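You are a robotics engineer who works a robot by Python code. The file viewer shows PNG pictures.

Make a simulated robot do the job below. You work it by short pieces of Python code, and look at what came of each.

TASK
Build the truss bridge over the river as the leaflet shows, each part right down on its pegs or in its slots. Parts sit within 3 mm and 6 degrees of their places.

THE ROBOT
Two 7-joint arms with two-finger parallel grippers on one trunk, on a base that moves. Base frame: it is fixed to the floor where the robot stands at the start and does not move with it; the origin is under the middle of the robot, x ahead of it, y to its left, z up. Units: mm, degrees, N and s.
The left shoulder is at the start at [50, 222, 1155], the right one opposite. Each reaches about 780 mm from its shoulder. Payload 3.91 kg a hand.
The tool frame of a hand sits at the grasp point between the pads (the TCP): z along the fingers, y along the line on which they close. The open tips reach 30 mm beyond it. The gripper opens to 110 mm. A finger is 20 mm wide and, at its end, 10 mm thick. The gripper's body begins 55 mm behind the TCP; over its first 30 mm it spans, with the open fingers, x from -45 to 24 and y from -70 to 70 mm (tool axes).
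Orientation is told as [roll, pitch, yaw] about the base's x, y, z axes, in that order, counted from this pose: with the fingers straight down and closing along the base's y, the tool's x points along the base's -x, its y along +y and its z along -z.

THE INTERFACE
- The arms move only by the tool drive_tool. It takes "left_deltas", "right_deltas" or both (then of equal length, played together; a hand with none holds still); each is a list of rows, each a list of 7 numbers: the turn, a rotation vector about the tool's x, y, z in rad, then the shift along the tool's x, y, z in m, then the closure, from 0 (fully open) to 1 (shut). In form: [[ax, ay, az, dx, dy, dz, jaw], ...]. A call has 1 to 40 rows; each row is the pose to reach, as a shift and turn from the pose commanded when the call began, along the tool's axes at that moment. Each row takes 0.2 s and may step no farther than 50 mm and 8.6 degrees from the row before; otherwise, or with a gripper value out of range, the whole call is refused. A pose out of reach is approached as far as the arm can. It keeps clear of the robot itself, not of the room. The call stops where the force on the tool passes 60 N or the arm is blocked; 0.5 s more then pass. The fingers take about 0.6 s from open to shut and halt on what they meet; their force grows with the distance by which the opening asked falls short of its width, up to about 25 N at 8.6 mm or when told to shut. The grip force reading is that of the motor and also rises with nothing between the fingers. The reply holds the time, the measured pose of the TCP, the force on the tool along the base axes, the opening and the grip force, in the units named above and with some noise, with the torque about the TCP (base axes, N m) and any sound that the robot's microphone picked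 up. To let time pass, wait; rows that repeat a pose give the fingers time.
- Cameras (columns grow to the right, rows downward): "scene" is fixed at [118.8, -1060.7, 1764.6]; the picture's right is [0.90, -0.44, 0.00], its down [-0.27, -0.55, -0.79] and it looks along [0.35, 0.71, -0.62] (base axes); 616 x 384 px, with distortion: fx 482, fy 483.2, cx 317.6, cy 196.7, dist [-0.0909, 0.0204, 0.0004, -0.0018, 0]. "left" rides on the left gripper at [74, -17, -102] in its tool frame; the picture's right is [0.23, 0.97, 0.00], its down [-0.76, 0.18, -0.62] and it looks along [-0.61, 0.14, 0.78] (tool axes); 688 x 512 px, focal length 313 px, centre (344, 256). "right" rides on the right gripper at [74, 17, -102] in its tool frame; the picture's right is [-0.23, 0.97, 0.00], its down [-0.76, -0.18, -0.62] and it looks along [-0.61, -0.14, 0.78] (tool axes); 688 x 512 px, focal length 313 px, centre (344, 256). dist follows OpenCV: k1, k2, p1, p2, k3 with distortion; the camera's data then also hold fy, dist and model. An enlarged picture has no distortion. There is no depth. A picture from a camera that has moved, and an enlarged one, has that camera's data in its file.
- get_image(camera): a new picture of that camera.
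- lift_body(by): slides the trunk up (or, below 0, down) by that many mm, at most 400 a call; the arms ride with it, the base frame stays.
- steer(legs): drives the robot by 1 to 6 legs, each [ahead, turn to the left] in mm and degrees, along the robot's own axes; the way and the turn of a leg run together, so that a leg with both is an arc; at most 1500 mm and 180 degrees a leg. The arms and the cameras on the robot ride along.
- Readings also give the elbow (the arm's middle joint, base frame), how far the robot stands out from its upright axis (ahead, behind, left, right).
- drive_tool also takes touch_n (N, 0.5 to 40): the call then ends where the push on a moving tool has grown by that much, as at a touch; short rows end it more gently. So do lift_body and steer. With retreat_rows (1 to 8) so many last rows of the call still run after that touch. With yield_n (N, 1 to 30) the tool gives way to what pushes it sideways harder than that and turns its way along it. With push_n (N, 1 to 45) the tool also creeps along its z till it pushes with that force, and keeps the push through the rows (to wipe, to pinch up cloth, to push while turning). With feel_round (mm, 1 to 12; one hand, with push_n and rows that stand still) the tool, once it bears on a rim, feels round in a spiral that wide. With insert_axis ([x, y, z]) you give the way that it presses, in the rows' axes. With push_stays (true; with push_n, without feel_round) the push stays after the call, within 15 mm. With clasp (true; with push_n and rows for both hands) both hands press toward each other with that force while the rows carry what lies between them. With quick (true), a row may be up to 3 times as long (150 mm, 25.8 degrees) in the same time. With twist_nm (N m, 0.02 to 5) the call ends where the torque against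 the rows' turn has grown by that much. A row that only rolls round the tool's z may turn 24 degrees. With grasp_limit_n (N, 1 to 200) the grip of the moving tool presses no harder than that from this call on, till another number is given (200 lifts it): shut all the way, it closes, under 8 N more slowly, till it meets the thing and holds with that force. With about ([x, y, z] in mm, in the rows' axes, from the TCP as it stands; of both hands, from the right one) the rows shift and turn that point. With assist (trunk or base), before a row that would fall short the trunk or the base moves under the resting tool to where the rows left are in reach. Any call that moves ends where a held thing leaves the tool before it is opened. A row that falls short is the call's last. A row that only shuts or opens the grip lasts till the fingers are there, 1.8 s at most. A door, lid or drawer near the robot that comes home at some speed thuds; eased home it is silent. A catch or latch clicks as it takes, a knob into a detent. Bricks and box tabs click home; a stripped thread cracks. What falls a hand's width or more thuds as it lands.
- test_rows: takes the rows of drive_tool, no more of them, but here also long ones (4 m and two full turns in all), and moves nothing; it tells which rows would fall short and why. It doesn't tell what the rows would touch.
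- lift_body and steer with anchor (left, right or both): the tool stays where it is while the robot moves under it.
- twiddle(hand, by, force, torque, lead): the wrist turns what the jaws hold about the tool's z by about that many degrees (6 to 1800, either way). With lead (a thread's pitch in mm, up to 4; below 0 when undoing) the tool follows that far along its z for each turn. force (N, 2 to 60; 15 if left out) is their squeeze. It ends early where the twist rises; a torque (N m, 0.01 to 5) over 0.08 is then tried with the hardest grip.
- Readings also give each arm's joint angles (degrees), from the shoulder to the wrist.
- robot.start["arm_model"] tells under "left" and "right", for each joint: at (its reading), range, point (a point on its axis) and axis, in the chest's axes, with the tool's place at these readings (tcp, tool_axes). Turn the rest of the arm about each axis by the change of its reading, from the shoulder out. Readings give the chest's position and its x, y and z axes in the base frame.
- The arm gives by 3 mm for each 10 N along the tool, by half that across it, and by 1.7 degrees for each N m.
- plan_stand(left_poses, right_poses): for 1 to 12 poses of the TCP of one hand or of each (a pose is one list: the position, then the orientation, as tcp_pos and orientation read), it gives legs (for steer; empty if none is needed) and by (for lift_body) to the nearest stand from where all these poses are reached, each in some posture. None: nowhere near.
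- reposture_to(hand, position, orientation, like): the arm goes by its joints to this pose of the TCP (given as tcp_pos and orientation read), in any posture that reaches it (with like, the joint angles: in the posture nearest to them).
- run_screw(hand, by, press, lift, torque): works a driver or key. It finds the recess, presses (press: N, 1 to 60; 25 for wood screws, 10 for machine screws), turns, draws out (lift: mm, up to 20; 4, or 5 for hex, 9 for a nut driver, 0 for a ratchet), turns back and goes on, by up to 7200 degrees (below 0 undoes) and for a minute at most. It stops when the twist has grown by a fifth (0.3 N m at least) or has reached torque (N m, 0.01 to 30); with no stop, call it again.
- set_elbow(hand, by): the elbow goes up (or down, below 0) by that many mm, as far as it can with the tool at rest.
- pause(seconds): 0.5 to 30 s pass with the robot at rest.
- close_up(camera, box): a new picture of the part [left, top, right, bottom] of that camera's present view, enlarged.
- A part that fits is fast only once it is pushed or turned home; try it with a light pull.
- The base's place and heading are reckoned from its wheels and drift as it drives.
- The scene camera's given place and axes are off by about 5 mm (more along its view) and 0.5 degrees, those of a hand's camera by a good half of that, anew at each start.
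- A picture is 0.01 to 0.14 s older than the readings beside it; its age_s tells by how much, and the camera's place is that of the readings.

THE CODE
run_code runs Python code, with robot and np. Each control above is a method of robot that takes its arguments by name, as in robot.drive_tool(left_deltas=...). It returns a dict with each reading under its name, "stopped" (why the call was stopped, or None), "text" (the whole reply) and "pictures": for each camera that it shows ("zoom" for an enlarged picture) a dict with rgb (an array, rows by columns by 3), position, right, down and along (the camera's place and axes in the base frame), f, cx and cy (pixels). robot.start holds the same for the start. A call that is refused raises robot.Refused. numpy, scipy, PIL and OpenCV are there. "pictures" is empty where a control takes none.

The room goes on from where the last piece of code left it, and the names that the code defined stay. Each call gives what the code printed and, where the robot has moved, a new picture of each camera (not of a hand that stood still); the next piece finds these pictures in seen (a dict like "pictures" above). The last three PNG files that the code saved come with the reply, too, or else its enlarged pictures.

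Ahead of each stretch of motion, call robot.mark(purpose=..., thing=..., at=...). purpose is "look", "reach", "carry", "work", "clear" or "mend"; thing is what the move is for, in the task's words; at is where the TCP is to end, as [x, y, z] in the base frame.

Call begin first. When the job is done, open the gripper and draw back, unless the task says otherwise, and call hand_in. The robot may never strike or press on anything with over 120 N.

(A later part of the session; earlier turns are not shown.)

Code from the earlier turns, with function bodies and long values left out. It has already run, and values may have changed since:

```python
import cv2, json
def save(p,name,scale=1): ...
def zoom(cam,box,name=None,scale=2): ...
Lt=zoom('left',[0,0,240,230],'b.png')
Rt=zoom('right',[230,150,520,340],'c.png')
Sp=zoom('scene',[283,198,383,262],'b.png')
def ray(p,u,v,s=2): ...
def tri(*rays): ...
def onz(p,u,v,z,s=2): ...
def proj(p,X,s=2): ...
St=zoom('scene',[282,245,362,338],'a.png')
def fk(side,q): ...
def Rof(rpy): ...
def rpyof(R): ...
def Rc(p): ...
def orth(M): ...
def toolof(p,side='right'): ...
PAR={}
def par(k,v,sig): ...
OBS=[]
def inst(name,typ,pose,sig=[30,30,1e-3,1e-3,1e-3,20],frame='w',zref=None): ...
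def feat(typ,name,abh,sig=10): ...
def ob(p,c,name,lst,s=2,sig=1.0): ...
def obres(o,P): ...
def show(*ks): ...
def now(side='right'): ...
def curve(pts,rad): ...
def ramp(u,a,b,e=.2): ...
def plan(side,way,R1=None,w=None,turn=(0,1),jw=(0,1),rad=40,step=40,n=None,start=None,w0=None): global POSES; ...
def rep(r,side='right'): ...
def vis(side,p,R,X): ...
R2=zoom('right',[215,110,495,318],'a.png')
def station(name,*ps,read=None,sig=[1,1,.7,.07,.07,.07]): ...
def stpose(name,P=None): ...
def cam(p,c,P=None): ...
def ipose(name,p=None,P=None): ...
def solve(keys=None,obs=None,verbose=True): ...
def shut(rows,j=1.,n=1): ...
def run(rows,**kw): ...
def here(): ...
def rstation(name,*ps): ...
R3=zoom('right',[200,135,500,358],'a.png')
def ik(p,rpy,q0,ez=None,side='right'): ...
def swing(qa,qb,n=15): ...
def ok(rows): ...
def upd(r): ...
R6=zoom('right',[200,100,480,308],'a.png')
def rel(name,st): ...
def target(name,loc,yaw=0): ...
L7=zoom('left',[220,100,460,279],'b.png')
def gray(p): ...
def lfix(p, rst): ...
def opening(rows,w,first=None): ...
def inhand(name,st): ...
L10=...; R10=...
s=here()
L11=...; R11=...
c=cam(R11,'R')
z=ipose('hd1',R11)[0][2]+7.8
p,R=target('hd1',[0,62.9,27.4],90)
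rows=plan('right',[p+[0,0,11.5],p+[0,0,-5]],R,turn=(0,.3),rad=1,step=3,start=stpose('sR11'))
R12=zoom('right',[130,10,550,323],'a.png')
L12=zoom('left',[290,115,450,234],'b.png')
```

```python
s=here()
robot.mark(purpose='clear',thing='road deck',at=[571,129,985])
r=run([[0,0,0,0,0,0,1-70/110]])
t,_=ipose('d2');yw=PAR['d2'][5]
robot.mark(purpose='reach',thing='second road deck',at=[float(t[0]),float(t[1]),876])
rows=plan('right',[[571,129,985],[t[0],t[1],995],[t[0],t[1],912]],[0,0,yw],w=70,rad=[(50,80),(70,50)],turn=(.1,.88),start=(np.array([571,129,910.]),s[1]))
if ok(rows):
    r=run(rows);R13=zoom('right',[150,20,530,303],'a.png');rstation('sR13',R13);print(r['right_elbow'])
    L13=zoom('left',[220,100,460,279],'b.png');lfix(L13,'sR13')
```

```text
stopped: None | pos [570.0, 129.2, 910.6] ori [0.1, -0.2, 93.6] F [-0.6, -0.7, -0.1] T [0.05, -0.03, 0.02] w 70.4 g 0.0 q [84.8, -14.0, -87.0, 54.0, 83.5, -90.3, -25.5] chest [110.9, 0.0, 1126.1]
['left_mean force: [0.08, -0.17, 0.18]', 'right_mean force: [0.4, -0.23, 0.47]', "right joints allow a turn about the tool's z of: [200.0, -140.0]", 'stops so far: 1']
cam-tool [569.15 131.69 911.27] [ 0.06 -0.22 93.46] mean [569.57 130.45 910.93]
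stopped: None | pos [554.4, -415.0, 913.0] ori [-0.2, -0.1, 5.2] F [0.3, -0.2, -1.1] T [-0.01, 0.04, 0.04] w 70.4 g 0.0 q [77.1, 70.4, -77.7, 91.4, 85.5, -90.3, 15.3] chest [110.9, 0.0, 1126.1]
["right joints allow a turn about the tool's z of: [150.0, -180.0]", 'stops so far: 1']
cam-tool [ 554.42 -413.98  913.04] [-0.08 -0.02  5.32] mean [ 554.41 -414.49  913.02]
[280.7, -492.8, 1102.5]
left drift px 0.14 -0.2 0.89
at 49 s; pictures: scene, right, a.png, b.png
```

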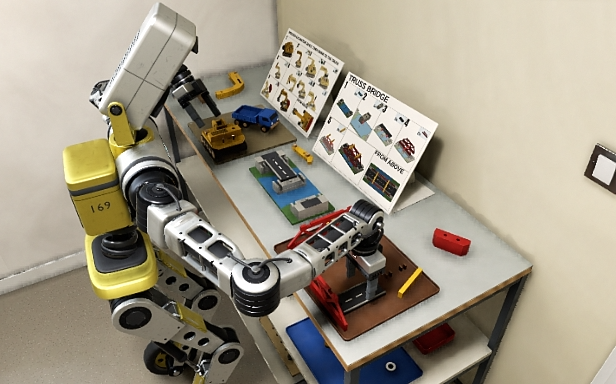

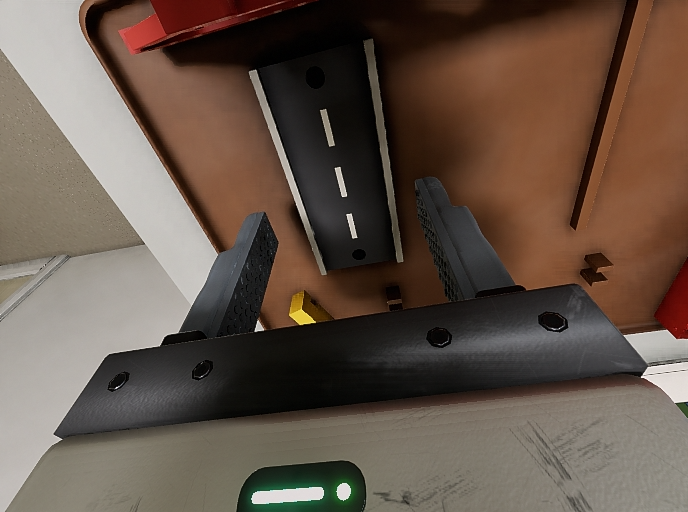

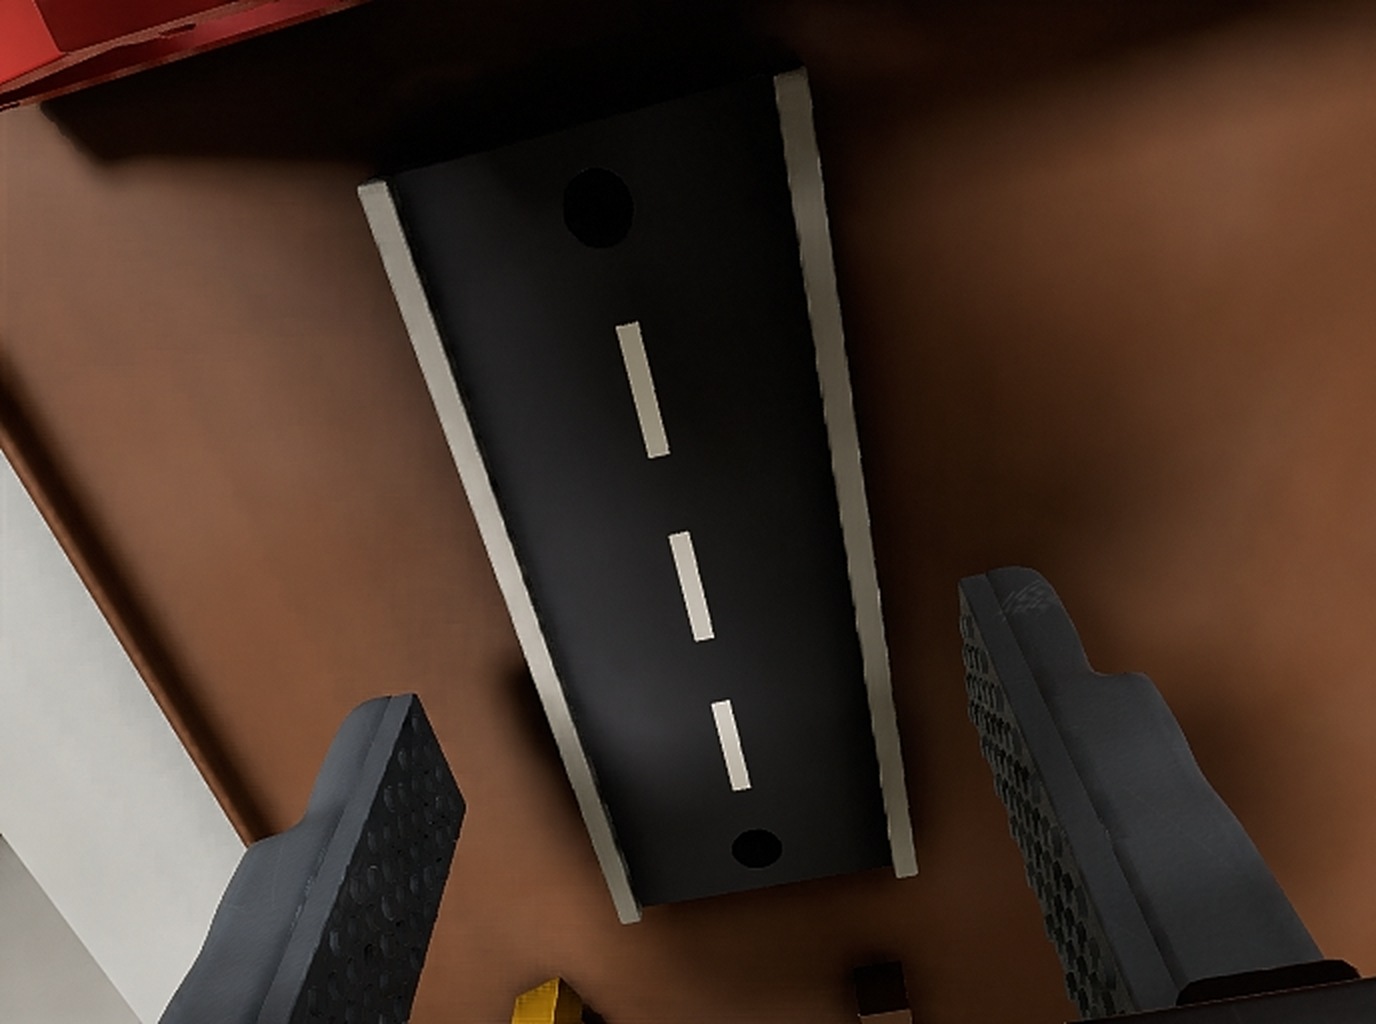

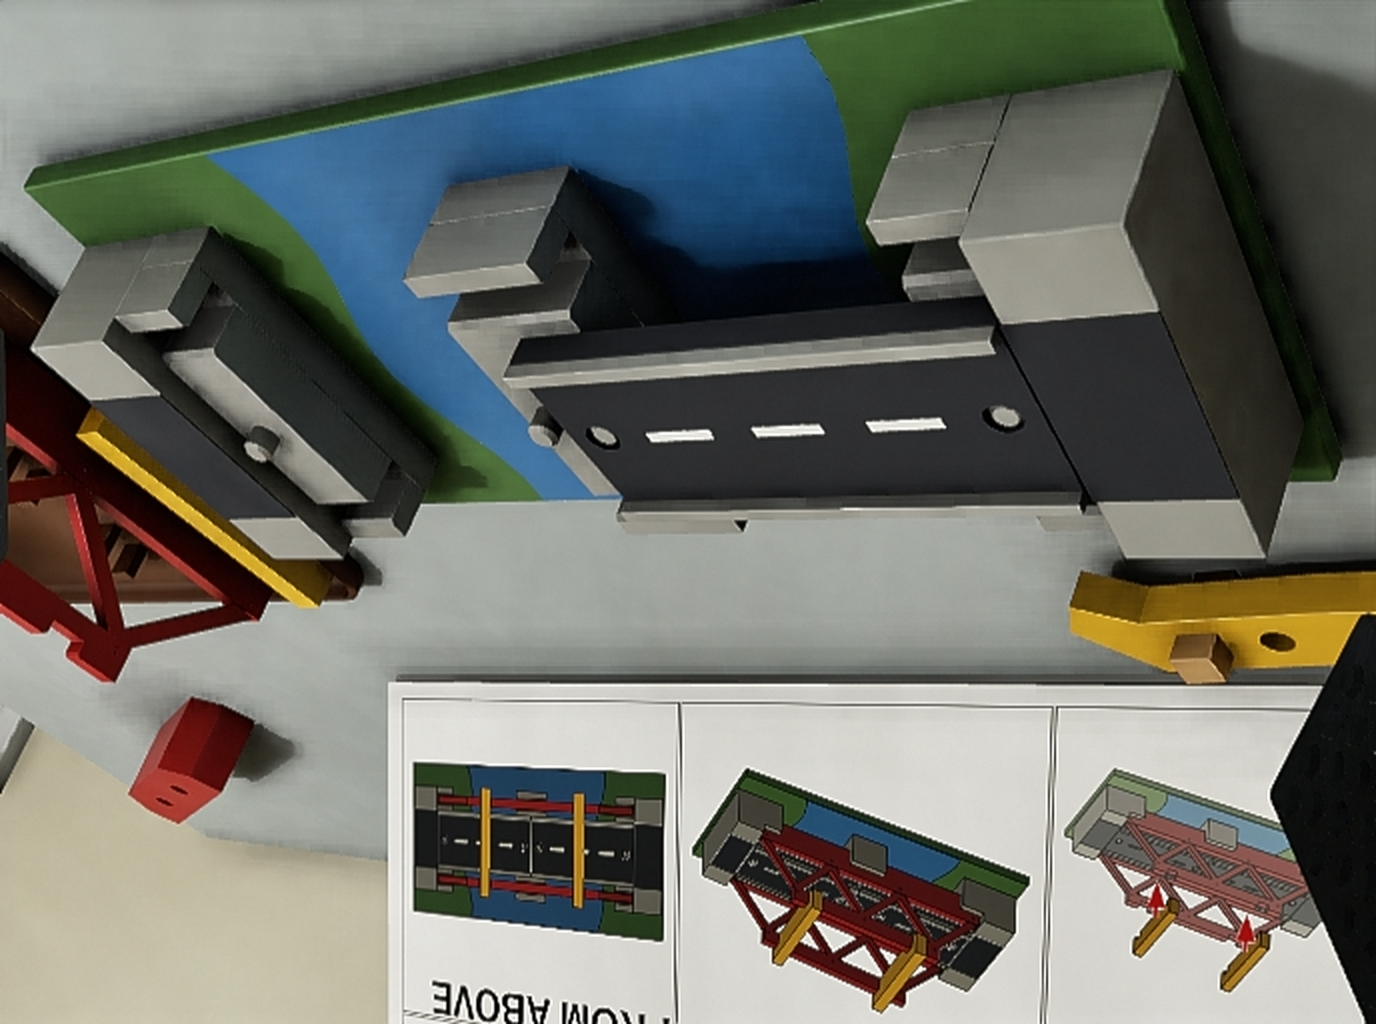

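```python
ob(R13,'R','d2',[('hole',-1,0,598,209),('hole',1,0,757,849),('dash',-1,0,643,392),('dash',0,0,692,588),('dash',1,0,731,746),('curb',-1,-1,358,189),('curb',-1,1,807,69),('curb',1,-1,622,924),('curb',1,1,917,874)])
inst('ppier2','P',[0,0,0,0,0,0],[1,1,.15,1e-3,1e-3,1],frame='base');inst('pd1','D',[0,62.8,27.4,0,0,90],[1,1,.3,1e-3,1e-3,1],frame='base')
ob(L13,'L','ppier2',[('bot',-1,1,572,166),('bot',-1,-1,447,184),('top',-1,1,526,264),('top',-1,-1,402,279),('peg',0,1,602,434),('peg',0,-1,540,437)])
ob(L13,'L','pd1',[('hole',-1,0,602,436),('hole',1,0,1002,419),('dash',-1,0,680,436),('dash',0,0,788,431),('dash',1,0,906,425),('curb',-1,1,502,377),('bot',-1,1,521,339)])
solve();e=inhand('d2','sR13');print(e);show('ppier2','pd1')
if np.abs(e[0][:2]).max()<4:
    t,_=ipose('d2');yw=PAR['d2'][5]
    rows=plan('right',[t+[0,0,52],t+[0,0,32.3]],[0,0,yw],rad=10,step=15,start=stpose('sR13'))
    r=run(shut(rows))
    if 53<r['right_width']<58:
        p,R=target('hd1',[0,-62.8,27.4+17],90)
        robot.mark(purpose='carry',thing='second road deck',at=[float(p[0]),float(p[1]),float(p[2]-17)])
        s=here()
        rows=plan('right',[[s[0][0]+4,s[0][1],1000],[p[0],p[1],1000],p],R,rad=[(40,60),(55,40)],turn=(.17,.82),start=s)
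        if ok(rows):
            r=run(rows);R14=zoom('right',[130,10,550,323],'a.png');rstation('sR14',R14)
            L14=zoom('left',[220,115,380,234],'b.png');lfix(L14,'sR14')
```

```text
res 6 R0 pier ('peg', 0, -1) [0.32 2.7 ]
res 6 R0 pier ('peg', 0, 1) [0.5  2.91]
rms 0.53 cost 95.6
(array([ -1.39,  -0.2 , -69.3 ]), array([ 0.13,  0.06, -0.24]))
ppier2 [-0.72 -0.42 -0.01  0.    0.   -0.46] +- [0.34 0.44 0.15 0.   0.   0.42]
pd1 [-0.07 62.38 27.44  0.    0.   89.8 ] +- [0.44 0.4  0.27 0.   0.   0.31]
stopped: None | pos [553.1, -415.7, 875.8] ori [-0.2, -0.2, 5.2] F [-0.4, -0.5, -0.1] T [-0.06, -0.01, 0.03] w 55.3 g 25.2 q [75.9, 70.2, -82.8, 90.8, 85.0, -83.9, 15.3] chest [110.7, 0.1, 1124.7]
["right joints allow a turn about the tool's z of: [150.0, -180.0]", 'stops so far: 1']
cam-tool [ 553.07 -413.82  875.57] [-0.12 -0.1   5.25] mean [ 553.09 -414.76  875.68]
stopped: None | pos [578.0, 5.6, 927.7] ori [-0.3, -0.7, 93.2] F [-0.1, 0.1, -1.2] T [0.0, -0.04, 0.03] w 55.3 g 24.7 q [84.1, 10.7, -83.7, 80.3, 83.4, -93.4, -24.1] chest [109.7, 1.2, 1127.2]
["right joints allow a turn about the tool's z of: [200.0, -140.0]", 'stops so far: 1']
cam-tool [577.13   6.3  928.08] [-0.36 -0.81 93.09] mean [577.57   5.95 927.89]
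left drift px 0.22 0.06 0.89
at 55 s; pictures: scene, right, a.png, b.png
```

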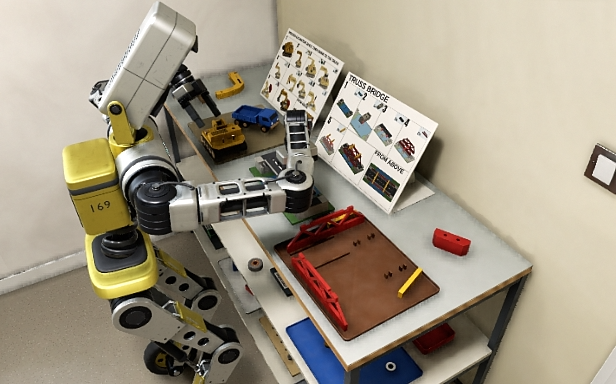

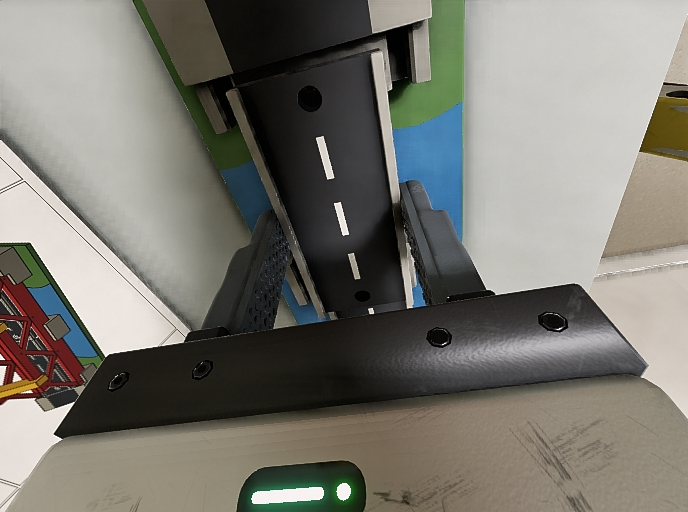

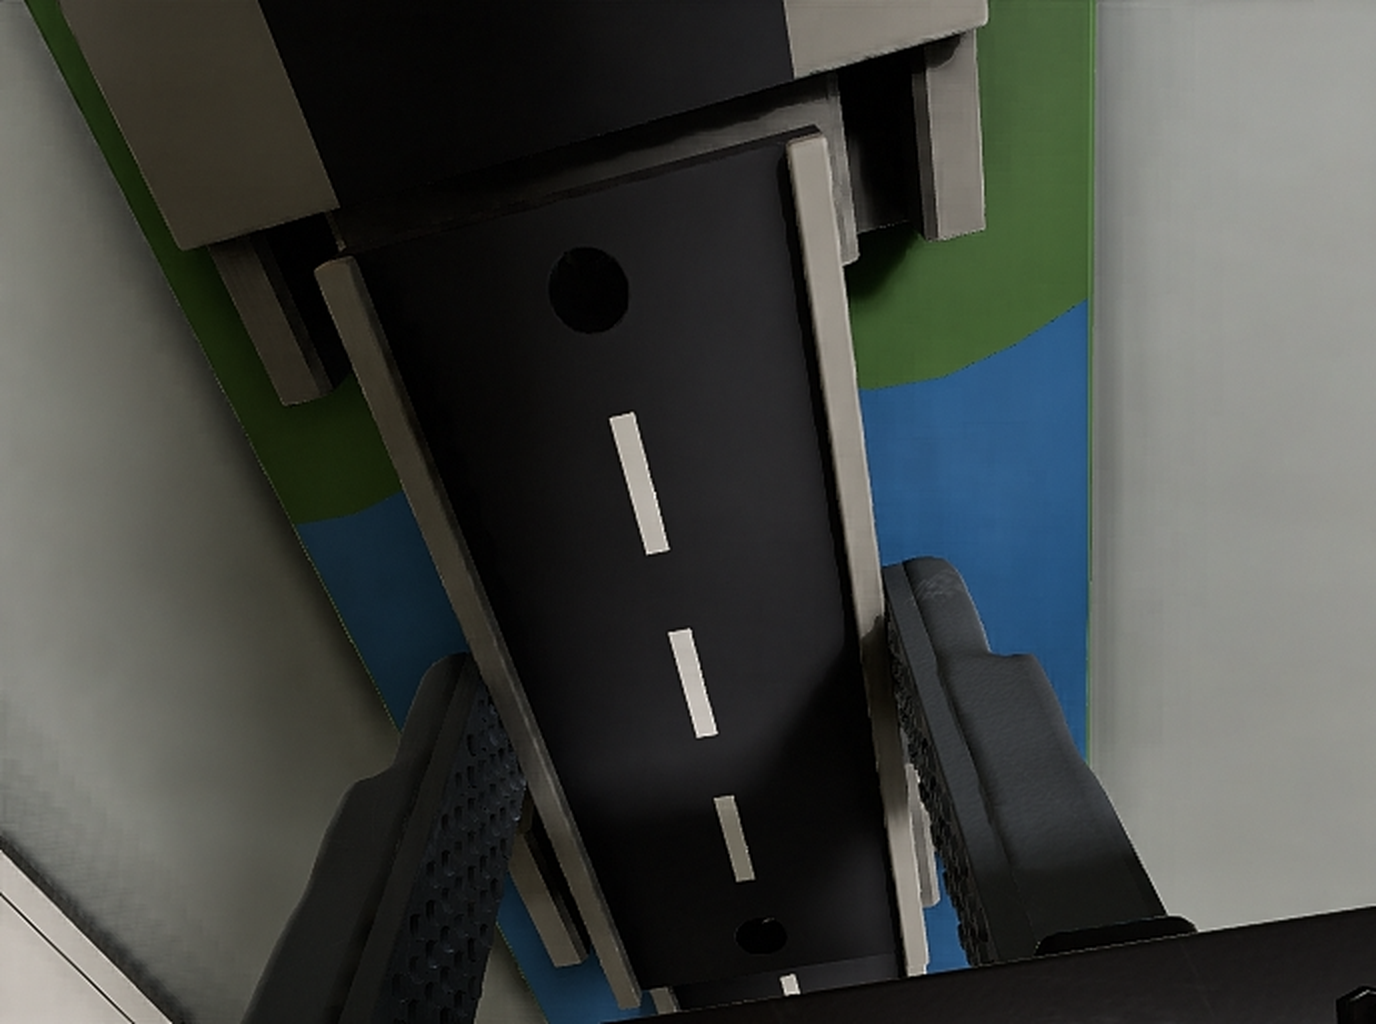

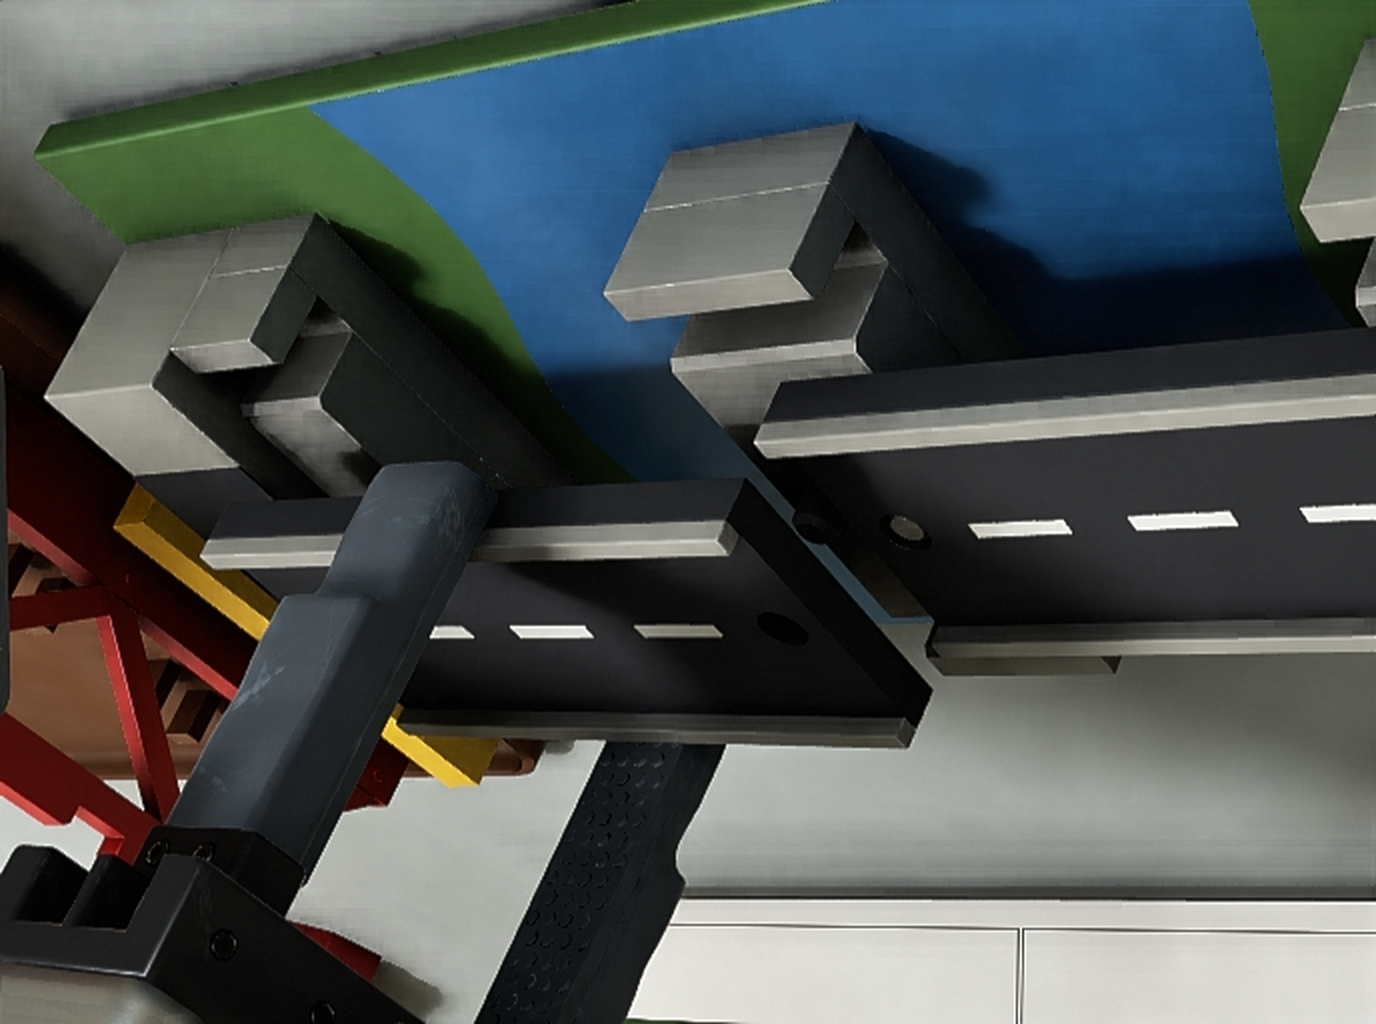

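```python
inst('hd2','D',[0,0,-32.5,0,0,0],[5,5,5,1,2,2],frame='t')
ob(R14,'R','hd2',[('hole',-1,0,589,291),('hole',1,0,761,936),('dash',-1,0,641,486),('dash',0,0,694,685),('dash',1,0,735,840),('curb',-1,-1,314,271),('curb',-1,1,827,138),('curb',1,-1,618,1009)])
ob(R14,'R','base',[('kNR',1,1,1088,299),('kFR',1,1,297,524),('ri',-1,-1,793,79),('ri',1,-1,339,208),('wall',-1,-1,985,230),('wall',1,-1,282,406)])
ob(R14,'R','ppier2',[('top',1,1,554,968)])
ob(L14,'L','hd2',[('hole',1,0,783,628),('dash',1,0,678,631),('dash',0,0,552,632),('bot',1,1,746,477),('bot',-1,1,227,503),('bot',1,-1,933,690),('curb',1,1,716,540),('curb',-1,1,199,556),('curb',1,-1,906,749)])
ob(L14,'L','base',[('ri',-1,-1,240,467),('ro',-1,-1,131,477),('ao',-1,-1,43,398),('wall',-1,-1,250,340),('kNR',1,1,310,106)])
ob(L14,'L','ppier2',[('bot',-1,1,857,121),('top',-1,1,789,268),('top',-1,-1,603,293),('bot',-1,-1,672,151)])
ob(L14,'L','pd1',[('dash',-1,0,1020,529),('dash',0,0,1183,521),('curb',-1,1,752,441),('bot',-1,1,782,382)])
solve();show('hd2','ppier2','pd1','sR14','base','B.ri','D.bot','D.curb');print(rel('hd2','sR14'))
```

```text
res 6 R0 pier ('peg', 0, -1) [0.32 2.73]
res 6 R0 pier ('peg', 0, 1) [0.53 2.94]
rms 0.53 cost 105.8
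hd2 [ -0.2   -0.05 -32.27   0.18   0.22  -0.4 ] +- [0.26 0.17 0.71 0.32 0.16 0.11]
ppier2 [-0.76 -0.16  0.    0.    0.   -0.22] +- [0.23 0.27 0.14 0.   0.   0.27]
pd1 [-0.03 62.35 27.49  0.    0.   89.79] +- [0.41 0.37 0.26 0.   0.   0.26]
sR14 [ 0.21 -0.39 -0.39 -0.02 -0.01 -0.  ] +- [0.3  0.31 0.3  0.06 0.06 0.05]
base [575.18  66.22 849.98   0.     0.     3.39] +- [0.33 0.4  0.72 0.   0.   0.06]
B.ri [ 28.04 126.04  35.58] +- [0.08 0.19 0.2 ]
D.bot [61.92 27.85  0.  ] +- [0.17 0.15 0.  ]
D.curb [61.94 27.81 11.65] +- [0.11 0.07 0.15]
(array([ -0.75, -60.48,  45.25]), array([-0.15, -0.52, 89.36]))
at 55 s; pictures: none, as the robot has not moved
```

```python
p,R=target('hd2',[-.35,-62.95,40.5],90.3)
rows=plan('right',[p],R,step=3,start=stpose('sR14'),n=3)
r=run(rows);R15=zoom('right',[130,10,550,323],'a.png');rstation('sR15',R15)
L15=zoom('left',[220,115,380,234],'b.png');lfix(L15,'sR15')
def track(pa,pb,c,name,win=21):
    # carry the picked points of one picture over to the next by optical flow
    for o in list(OBS):
        if o[0] is pa and o[2]==name:
            def g(p):
                a=np.log(gray(p)+12);a=a-cv2.GaussianBlur(a,(0,0),12);return np.clip(128+a*110,0,255).astype(np.uint8)
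            pred=obres((pb,c,name,o[3],o[4]*0,1),PAR)-obres(o,PAR)
            uv,st_,err=cv2.calcOpticalFlowPyrLK(g(pa),g(pb),(o[4]-.5).astype(np.float32),(pred-.5).astype(np.float32),winSize=(win,win),maxLevel=1,flags=cv2.OPTFLOW_USE_INITIAL_FLOW)
            uv=uv+.5;print(name,(uv-pred).round(1).tolist())
            ob(pb,c,name,[f+tuple(x) for f,x,k in zip(o[3],uv,st_) if k],s=1)
track(R14,R15,'R','base');track(R14,R15,'R','ppier2');track(L14,L15,'L','hd2',15)
solve();print(rel('hd2','sR15'))
```

```text
stopped: None | pos [580.4, 2.8, 925.0] ori [0.0, -0.1, 94.2] F [0.9, -0.6, -1.4] T [0.03, 0.01, -0.02] w 55.3 g 25.1 q [84.0, 10.6, -84.0, 79.5, 83.4, -93.7, -25.9] chest [109.8, 1.2, 1127.3]
["right joints allow a turn about the tool's z of: [200.0, -140.0]", 'stops so far: 1']
cam-tool [578.76   3.51 924.38] [ 0.08 -0.08 94.28] mean [579.58   3.16 924.69]
left drift px 0.11 -0.22 0.88
base [[1.2, 0.8], [1.4, 0.2], [2.6, 1.7], [2.5, 0.6], [2.2, 1.4], [2.4, 0.9]]
ppier2 [[1.4, 0.3]]
hd2 [[0.3, 1.1], [12.5, 0.4], [-0.4, 0.5], [-1.3, 0.8], [0.2, 1.0], [-0.8, 0.8], [-0.9, 0.7], [-0.0, 0.6], [-0.9, 0.8]]
res 6 R0 pier ('peg', 0, -1) [0.33 2.76]
res 6 R0 pier ('peg', 0, 1) [0.53 2.97]
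res 59 L hd2 ('dash', 1, 0) [-12.43   0.11]
rms 0.69 cost 127.2
(array([  1.12, -63.75,  42.45]), array([ 0.2 ,  0.14, 90.5 ]))
at 56 s; pictures: scene, a.png, b.png
```

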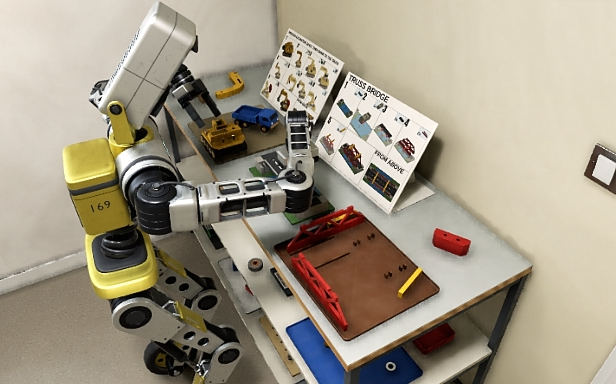

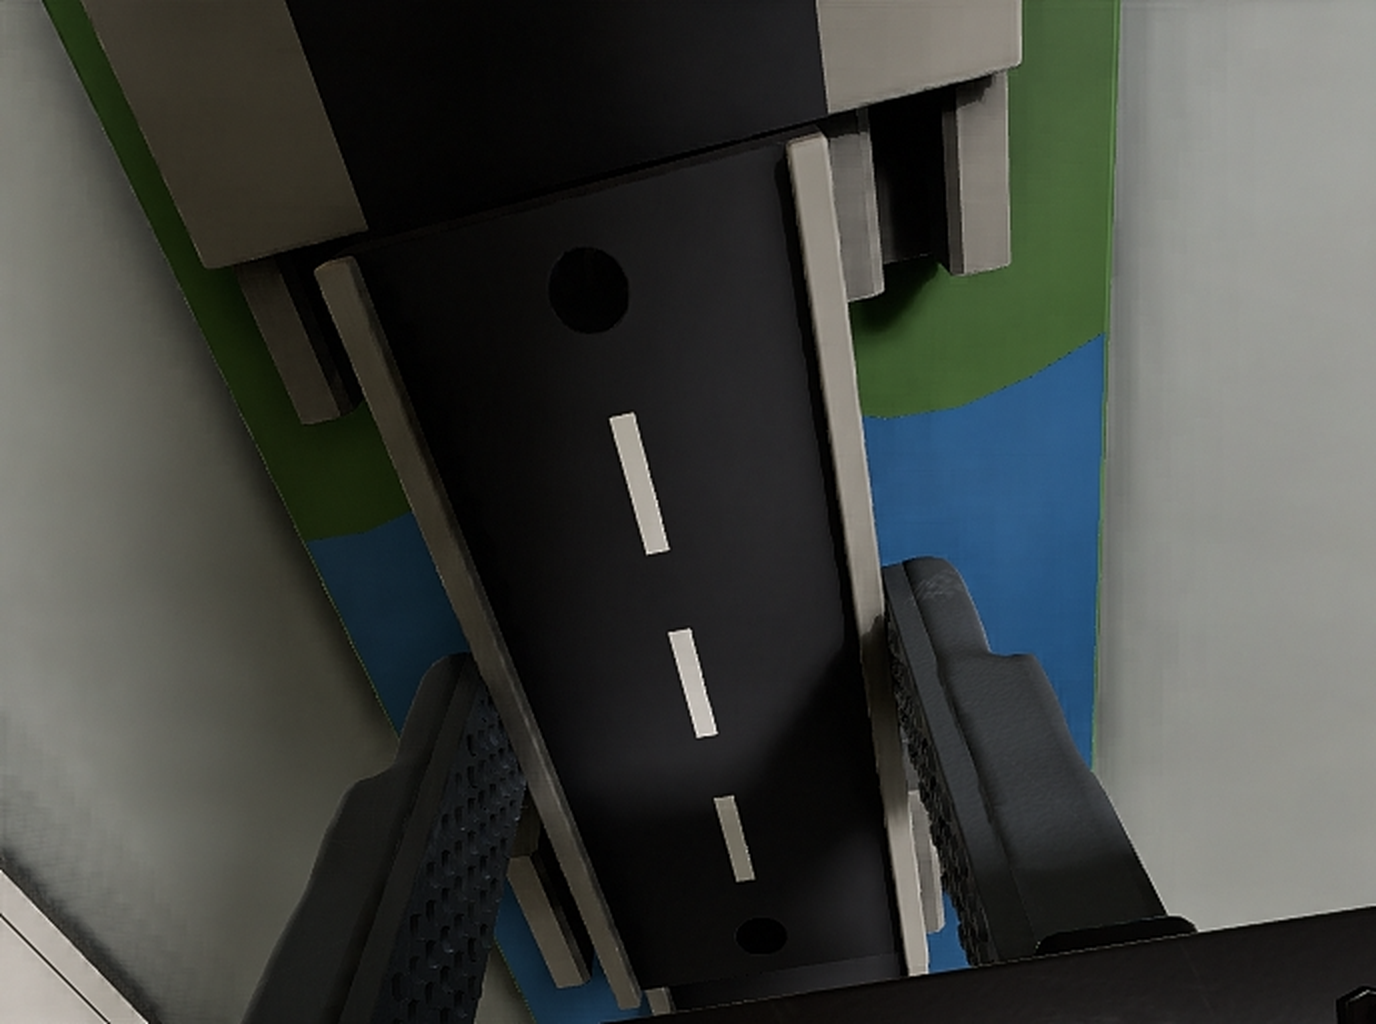

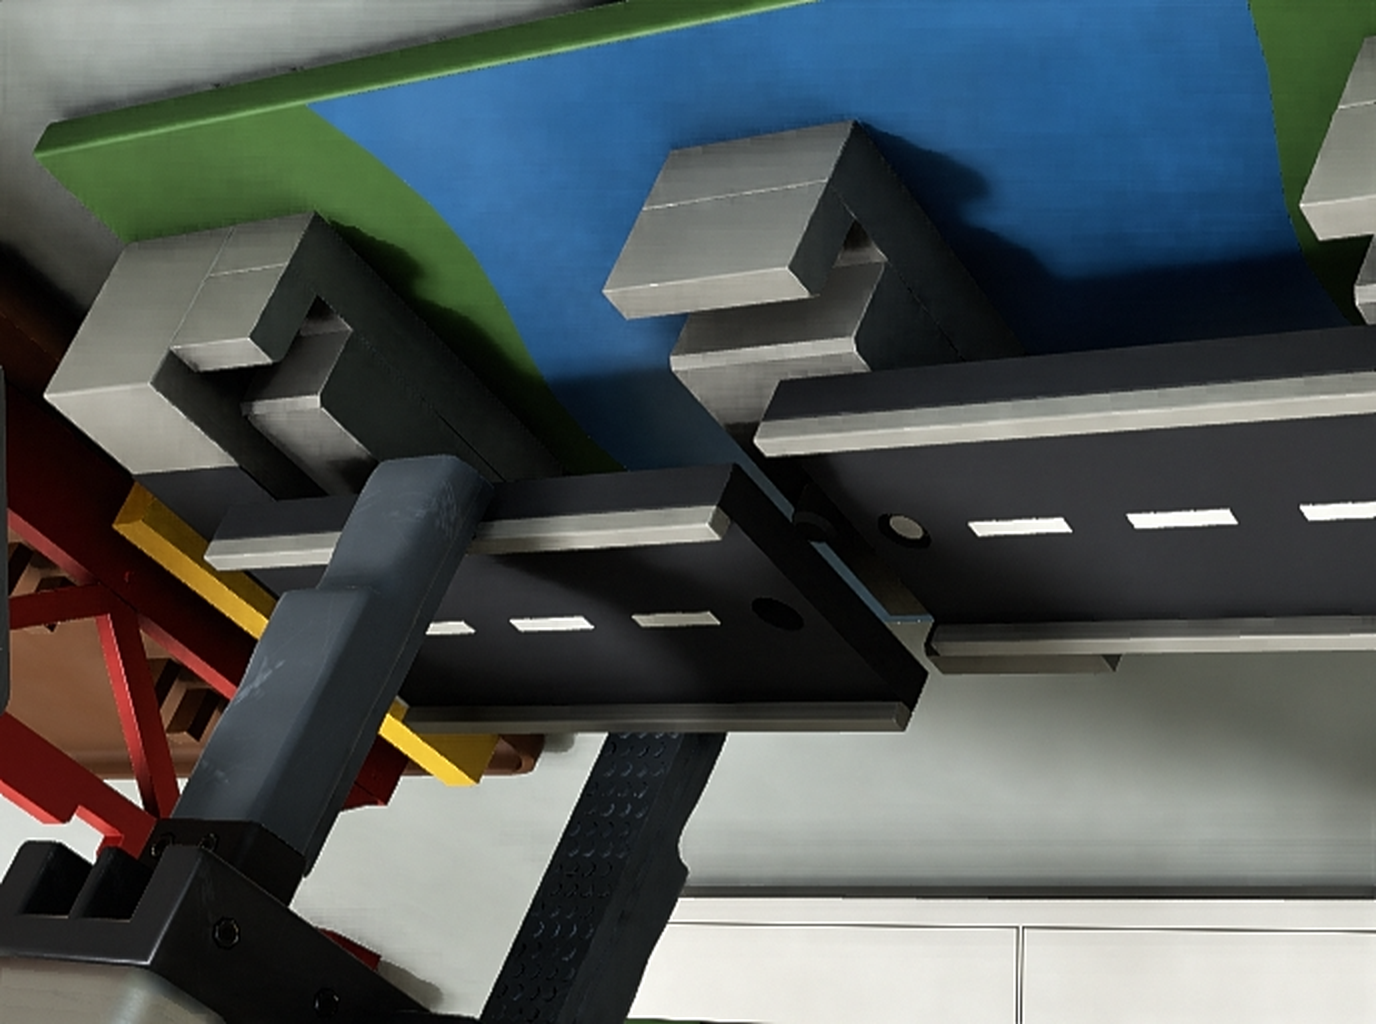

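```python
def prune(th=5):
    for i,o in enumerate(OBS):
        k=np.hypot(*obres(o,PAR).T)<th*o[5]
        if not k.all(): OBS[i]=(o[0],o[1],o[2],[f for f,kk in zip(o[3],k) if kk],o[4][k],o[5])
    OBS[:]=[o for o in OBS if len(o[3])]
prune();solve(verbose=False);print(rel('hd2','sR15'))
p,R=target('hd2',[0.05,-63.05,27.4],90.3)
rows=plan('right',[p+[0,0,11.5],p+[0,0,-5]],R,turn=(0,.3),rad=1,step=3,start=stpose('sR15'))
r=run(rows,touch_n=10);print(p)
R16=zoom('right',[130,10,550,323],'a.png');rstation('sR16',R16)
L16=zoom('left',[220,115,380,234],'b.png');lfix(L16,'sR16')
```

```text
rms 0.53 cost 108.9
(array([  1.1 , -63.78,  42.48]), array([ 0.18,  0.14, 90.51]))
stopped: stopped in row 10 (right hand): the force on the tool changed by as much as was asked; the commanded pose now lies on the row's line, as far along as the tool got | pos [578.6, 3.9, 911.2] ori [-0.2, -0.1, 94.2] F [-0.5, 0.3, 0.9] T [-0.03, 0.04, -0.02] w 55.3 g 25.0 q [82.5, 10.6, -84.7, 79.7, 81.9, -92.4, -25.6] chest [109.7, 1.2, 1127.3]
["right joints allow a turn about the tool's z of: [200.0, -140.0]", 'stops so far: 1', "stopped in row 10 (right hand): the force on the tool changed by as much as was asked; the commanded pose now lies on the row's line, as far along as the tool got"]
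cam-tool [576.88   4.02 911.24] [-0.14 -0.08 94.18] mean [577.74   3.96 911.22]
[578.75   3.42 909.6 ]
left drift px 0.12 -0.08 0.9
at 59 s; pictures: scene, right, a.png, b.png
```

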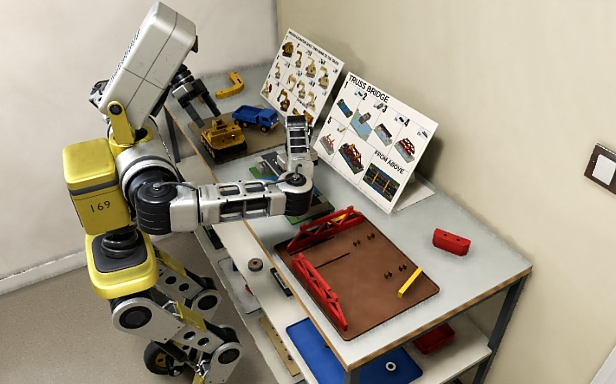

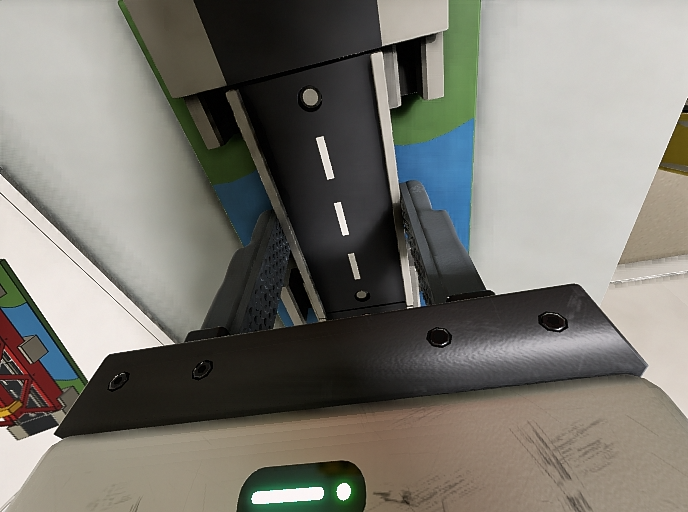

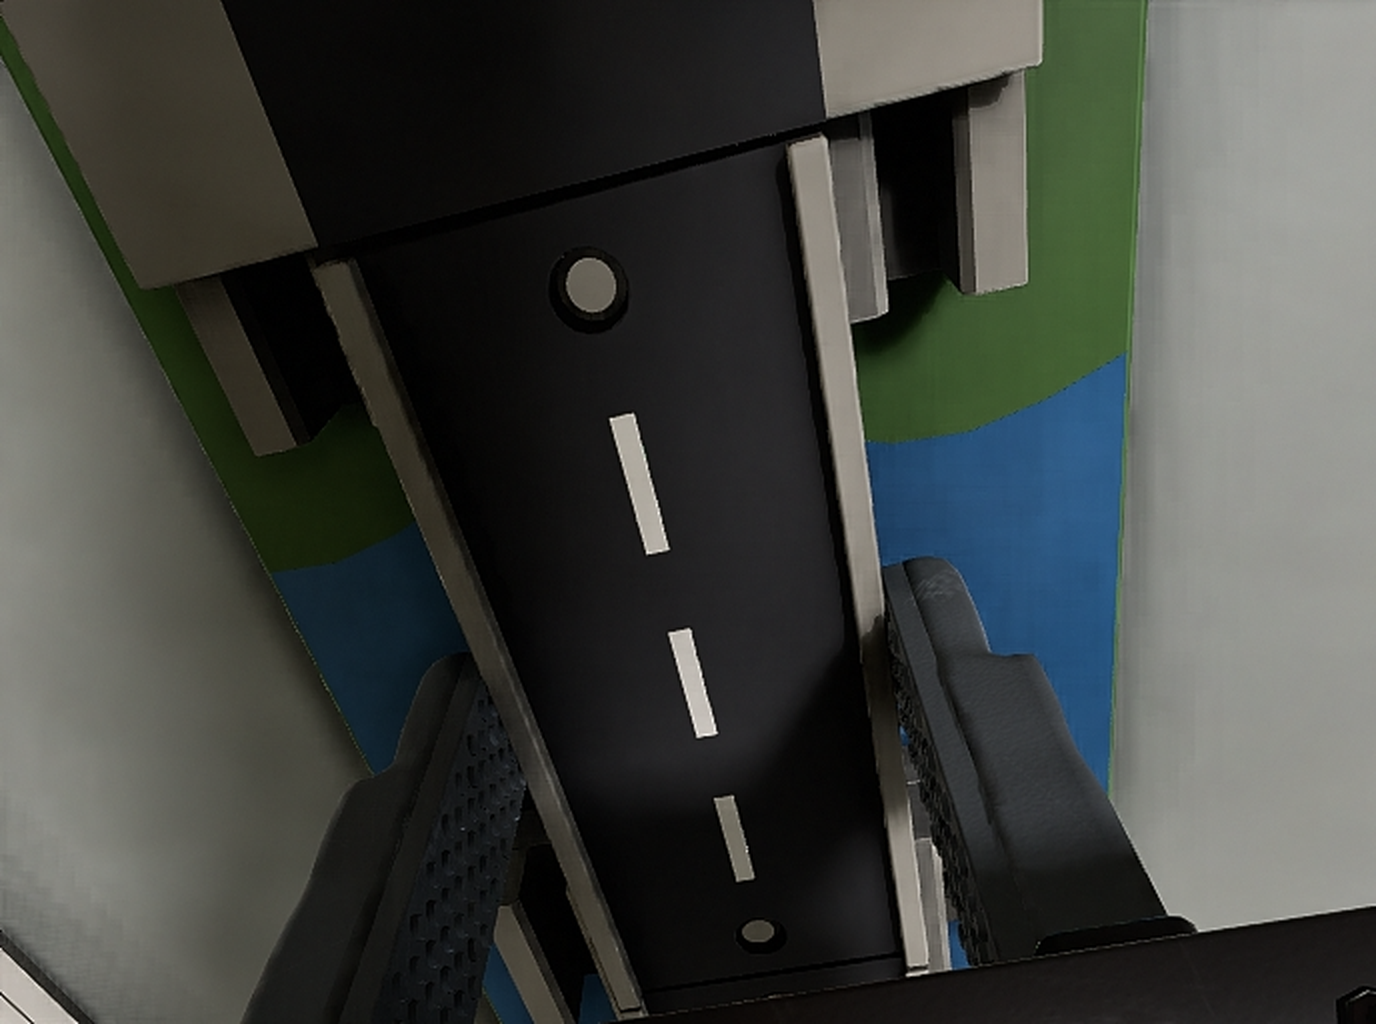

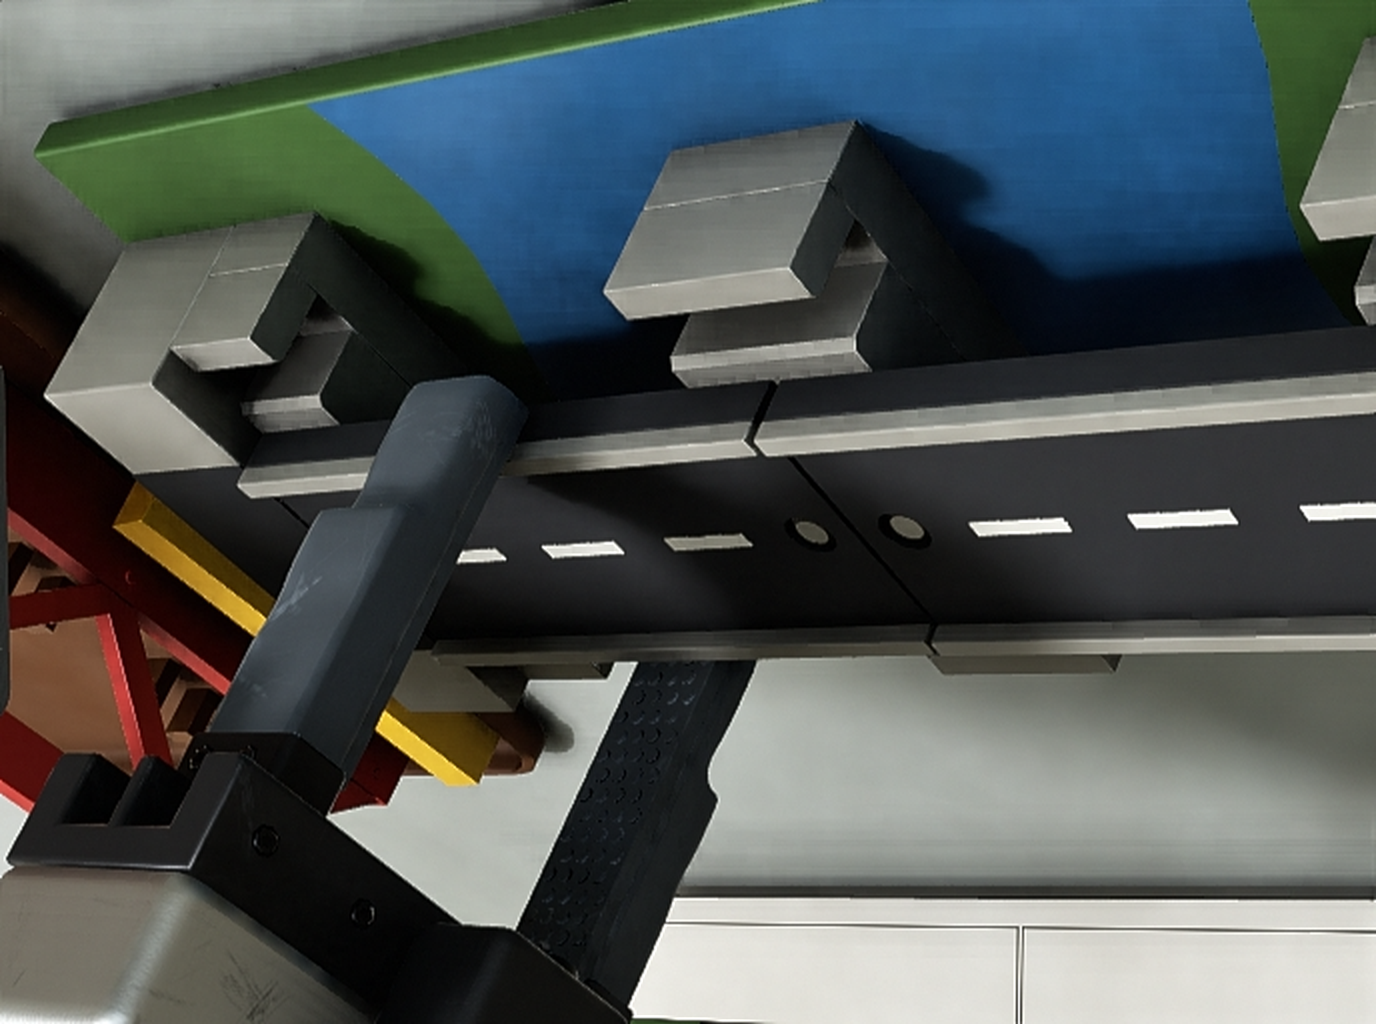

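```python
for k,v in dict(te=[83,5,76],ni=[52,5,76],no=[67,5,76],be=[125,5,0],bt=[125,5,24],v=[39,4.5,28],a=[0,4.5,60],nbi=[53.5,5,70],nbo=[66.5,5,70]).items(): feat('T',k,v,[10,2,1e-3 if k=='be' else 10])
inst('tA','T',[579,-188,0,0,0,5],zref='ztray');inst('tB','T',[459,-364,0,0,0,95.7],zref='ztray');inst('b1','C',[650,-152,0,0,0,5],zref='ztray')
ob(Sp,'S','tA',[('te',-1,-1,231,352),('te',-1,1,217,335),('te',1,-1,862,103),('te',1,1,843,87),('be',-1,-1,78,668),('bt',-1,-1,77,590),('be',1,-1,990,288),('bt',1,-1,994,215),('ni',-1,-1,355,305),('ni',1,-1,747,147)])
ob(R2,'R','tA',[('te',1,-1,114,857),('te',1,1,134,902),('ni',1,1,388,878),('ni',-1,1,1290,792),('no',1,1,264,890),('v',1,-1,512,601),('v',-1,-1,1082,537),('a',0,-1,812,694),('nbi',1,-1,371,802),('nbo',1,-1,270,810)])
ob(R3,'R','tA',[('v',1,-1,560,590),('v',-1,-1,1173,526),('a',0,-1,889,714),('te',1,-1,126,902),('nbi',1,-1,409,837),('nbo',1,-1,297,847)])
ob(Lt,'L0','tA',[('te',-1,-1,275,302),('ni',-1,-1,333,462),('ni',1,-1,481,860)])
ob(St,'S','tB',[('te',1,1,422,69),('te',1,-1,443,61),('te',-1,1,727,441),('te',-1,-1,749,432),('be',-1,1,802,716),('be',-1,-1,823,706),('bt',-1,1,805,662),('bt',-1,-1,827,653)])
ob(Rt,'R0','tB',[('te',1,1,794,421),('te',1,-1,799,449),('te',-1,1,104,610),('te',-1,-1,118,632),('be',1,1,915,214),('v',1,1,593,370),('v',-1,1,302,452)])
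feat('P','si',[32.5,18.8,11.5]);feat('P','so',[43.5,18.8,11.5])
ob(R6,'R','hpier',[('si',-1,-1,1025,321),('so',-1,-1,1130,300),('si',1,-1,303,474),('so',1,-1,214,493)])
ob(L7,'L','hpier',[('si',-1,1,569,310),('so',-1,1,549,283),('si',1,1,716,491)])
ob(Sp,'S','b1',[('top',-1,-1,571,316),('top',1,1,880,137)]);ob(Lt,'L0','b1',[('top',-1,-1,646,690),('top',-1,1,686,695)]);ob(R3,'R','b1',[('top',-1,1,724,718)])
ob(L13,'L','b1',[('top',-1,-1,75,438),('top',1,-1,301,608),('top',1,1,318,607)])
solve();show('tA','tB','b1','b2','P.si','P.so','C.top',*[k for k in PAR if k.startswith('T.')])
c=cam(L13,'L');print('leaflet corner',onz(c,388,683,842))
```

```text
res 6 R0 pier ('peg', 0, -1) [0.39 2.88]
res 6 R0 pier ('peg', 0, 1) [0.59 3.11]
rms 0.53 cost 128.6
tA [ 580.76 -184.86    0.      0.      0.      5.32] +- [0.29 0.32 0.   0.   0.   0.12]
tB [ 464.34 -363.39    0.      0.      0.     95.6 ] +- [0.43 0.41 0.   0.   0.   0.12]
b1 [ 649.42 -148.04    0.      0.      0.      8.63] +- [0.38 0.42 0.   0.   0.   0.34]
b2 [ 687.9  -437.18    0.      0.      0.     25.92] +- [0.54 0.47 0.   0.   0.   0.2 ]
P.si [33.33 18.97 12.32] +- [0.16 0.24 0.44]
P.so [42.24 18.82 12.11] +- [0.19 0.25 0.47]
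C.top [50.67  5.65 19.48] +- [0.17 0.15 0.26]
T.te [83.67  3.65 75.38] +- [0.17 0.12 0.27]
T.ni [52.1   3.31 75.78] +- [0.18 0.24 0.33]
T.no [68.09  4.9  74.17] +- [1.   1.95 2.11]
T.be [125.17   3.43   0.  ] +- [0.31 0.29 0.  ]
T.bt [124.72   3.63  24.04] +- [0.36 0.34 0.47]
T.v [39.21  2.81 28.72] +- [0.26 0.7  0.98]
T.a [ 0.    4.02 58.2 ] +- [10.    1.17  1.31]
T.nbi [53.34  3.9  70.01] +- [0.53 1.29 1.33]
T.nbo [65.36  4.75 70.74] +- [0.65 1.28 1.32]
leaflet corner [ 794.14 -186.9   842.  ]
at 59 s; pictures: none, as the robot has not moved
```

```python
s=here()
robot.mark(purpose='clear',thing='second road deck',at=[578,4,975])
r=run([[0,0,0,0,0,0,1-70/110]])
t,_=ipose('tA');yw=PAR['tA'][5]
robot.mark(purpose='reach',thing='truss',at=[float(t[0]),float(t[1]),927])
rows=plan('right',[[578.5,3.6,985],[t[0],t[1],992],[t[0],t[1],960]],[0,0,yw],w=32,rad=[(50,60),(50,28)],turn=(.12,.95),jw=(.25,.8),start=(np.array([578.5,3.6,910.3]),s[1]))
if ok(rows):
    r=run(rows);R17=zoom('right',[130,0,560,320],'a.png');rstation('sR17',R17)
    S17=zoom('scene',[278,185,385,262],'b.png');S17['rst']='sR17'
```

```text
stopped: None | pos [578.4, 2.3, 910.2] ori [-0.2, -0.1, 94.2] F [0.2, 0.0, 1.0] T [0.0, 0.02, 0.02] w 70.3 g 0.1 q [82.4, 10.8, -84.6, 80.1, 81.9, -92.4, -25.5] chest [109.7, 1.2, 1127.3]
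['left_mean force: [0.32, -0.17, 0.05]', 'right_mean force: [0.12, 0.23, 0.07]', "right joints allow a turn about the tool's z of: [200.0, -140.0]", 'stops so far: 1']
cam-tool [577.29   3.88 910.3 ] [-0.17 -0.04 94.3 ] mean [577.84   3.09 910.25]
stopped: None | pos [580.2, -185.9, 960.6] ori [0.0, -0.2, 5.1] F [0.1, 0.1, 0.1] T [-0.02, 0.03, 0.01] w 32.4 g 0.0 q [83.8, 41.5, -77.1, 96.3, 86.2, -99.0, 48.8] chest [109.7, 1.2, 1127.3]
["right joints allow a turn about the tool's z of: [120.0, -220.0]", 'stops so far: 1']
cam-tool [ 579.36 -186.29  959.7 ] [ 0.15 -0.19  5.13] mean [ 579.78 -186.09  960.15]
at 63 s; pictures: scene, right, a.png, b.png
```

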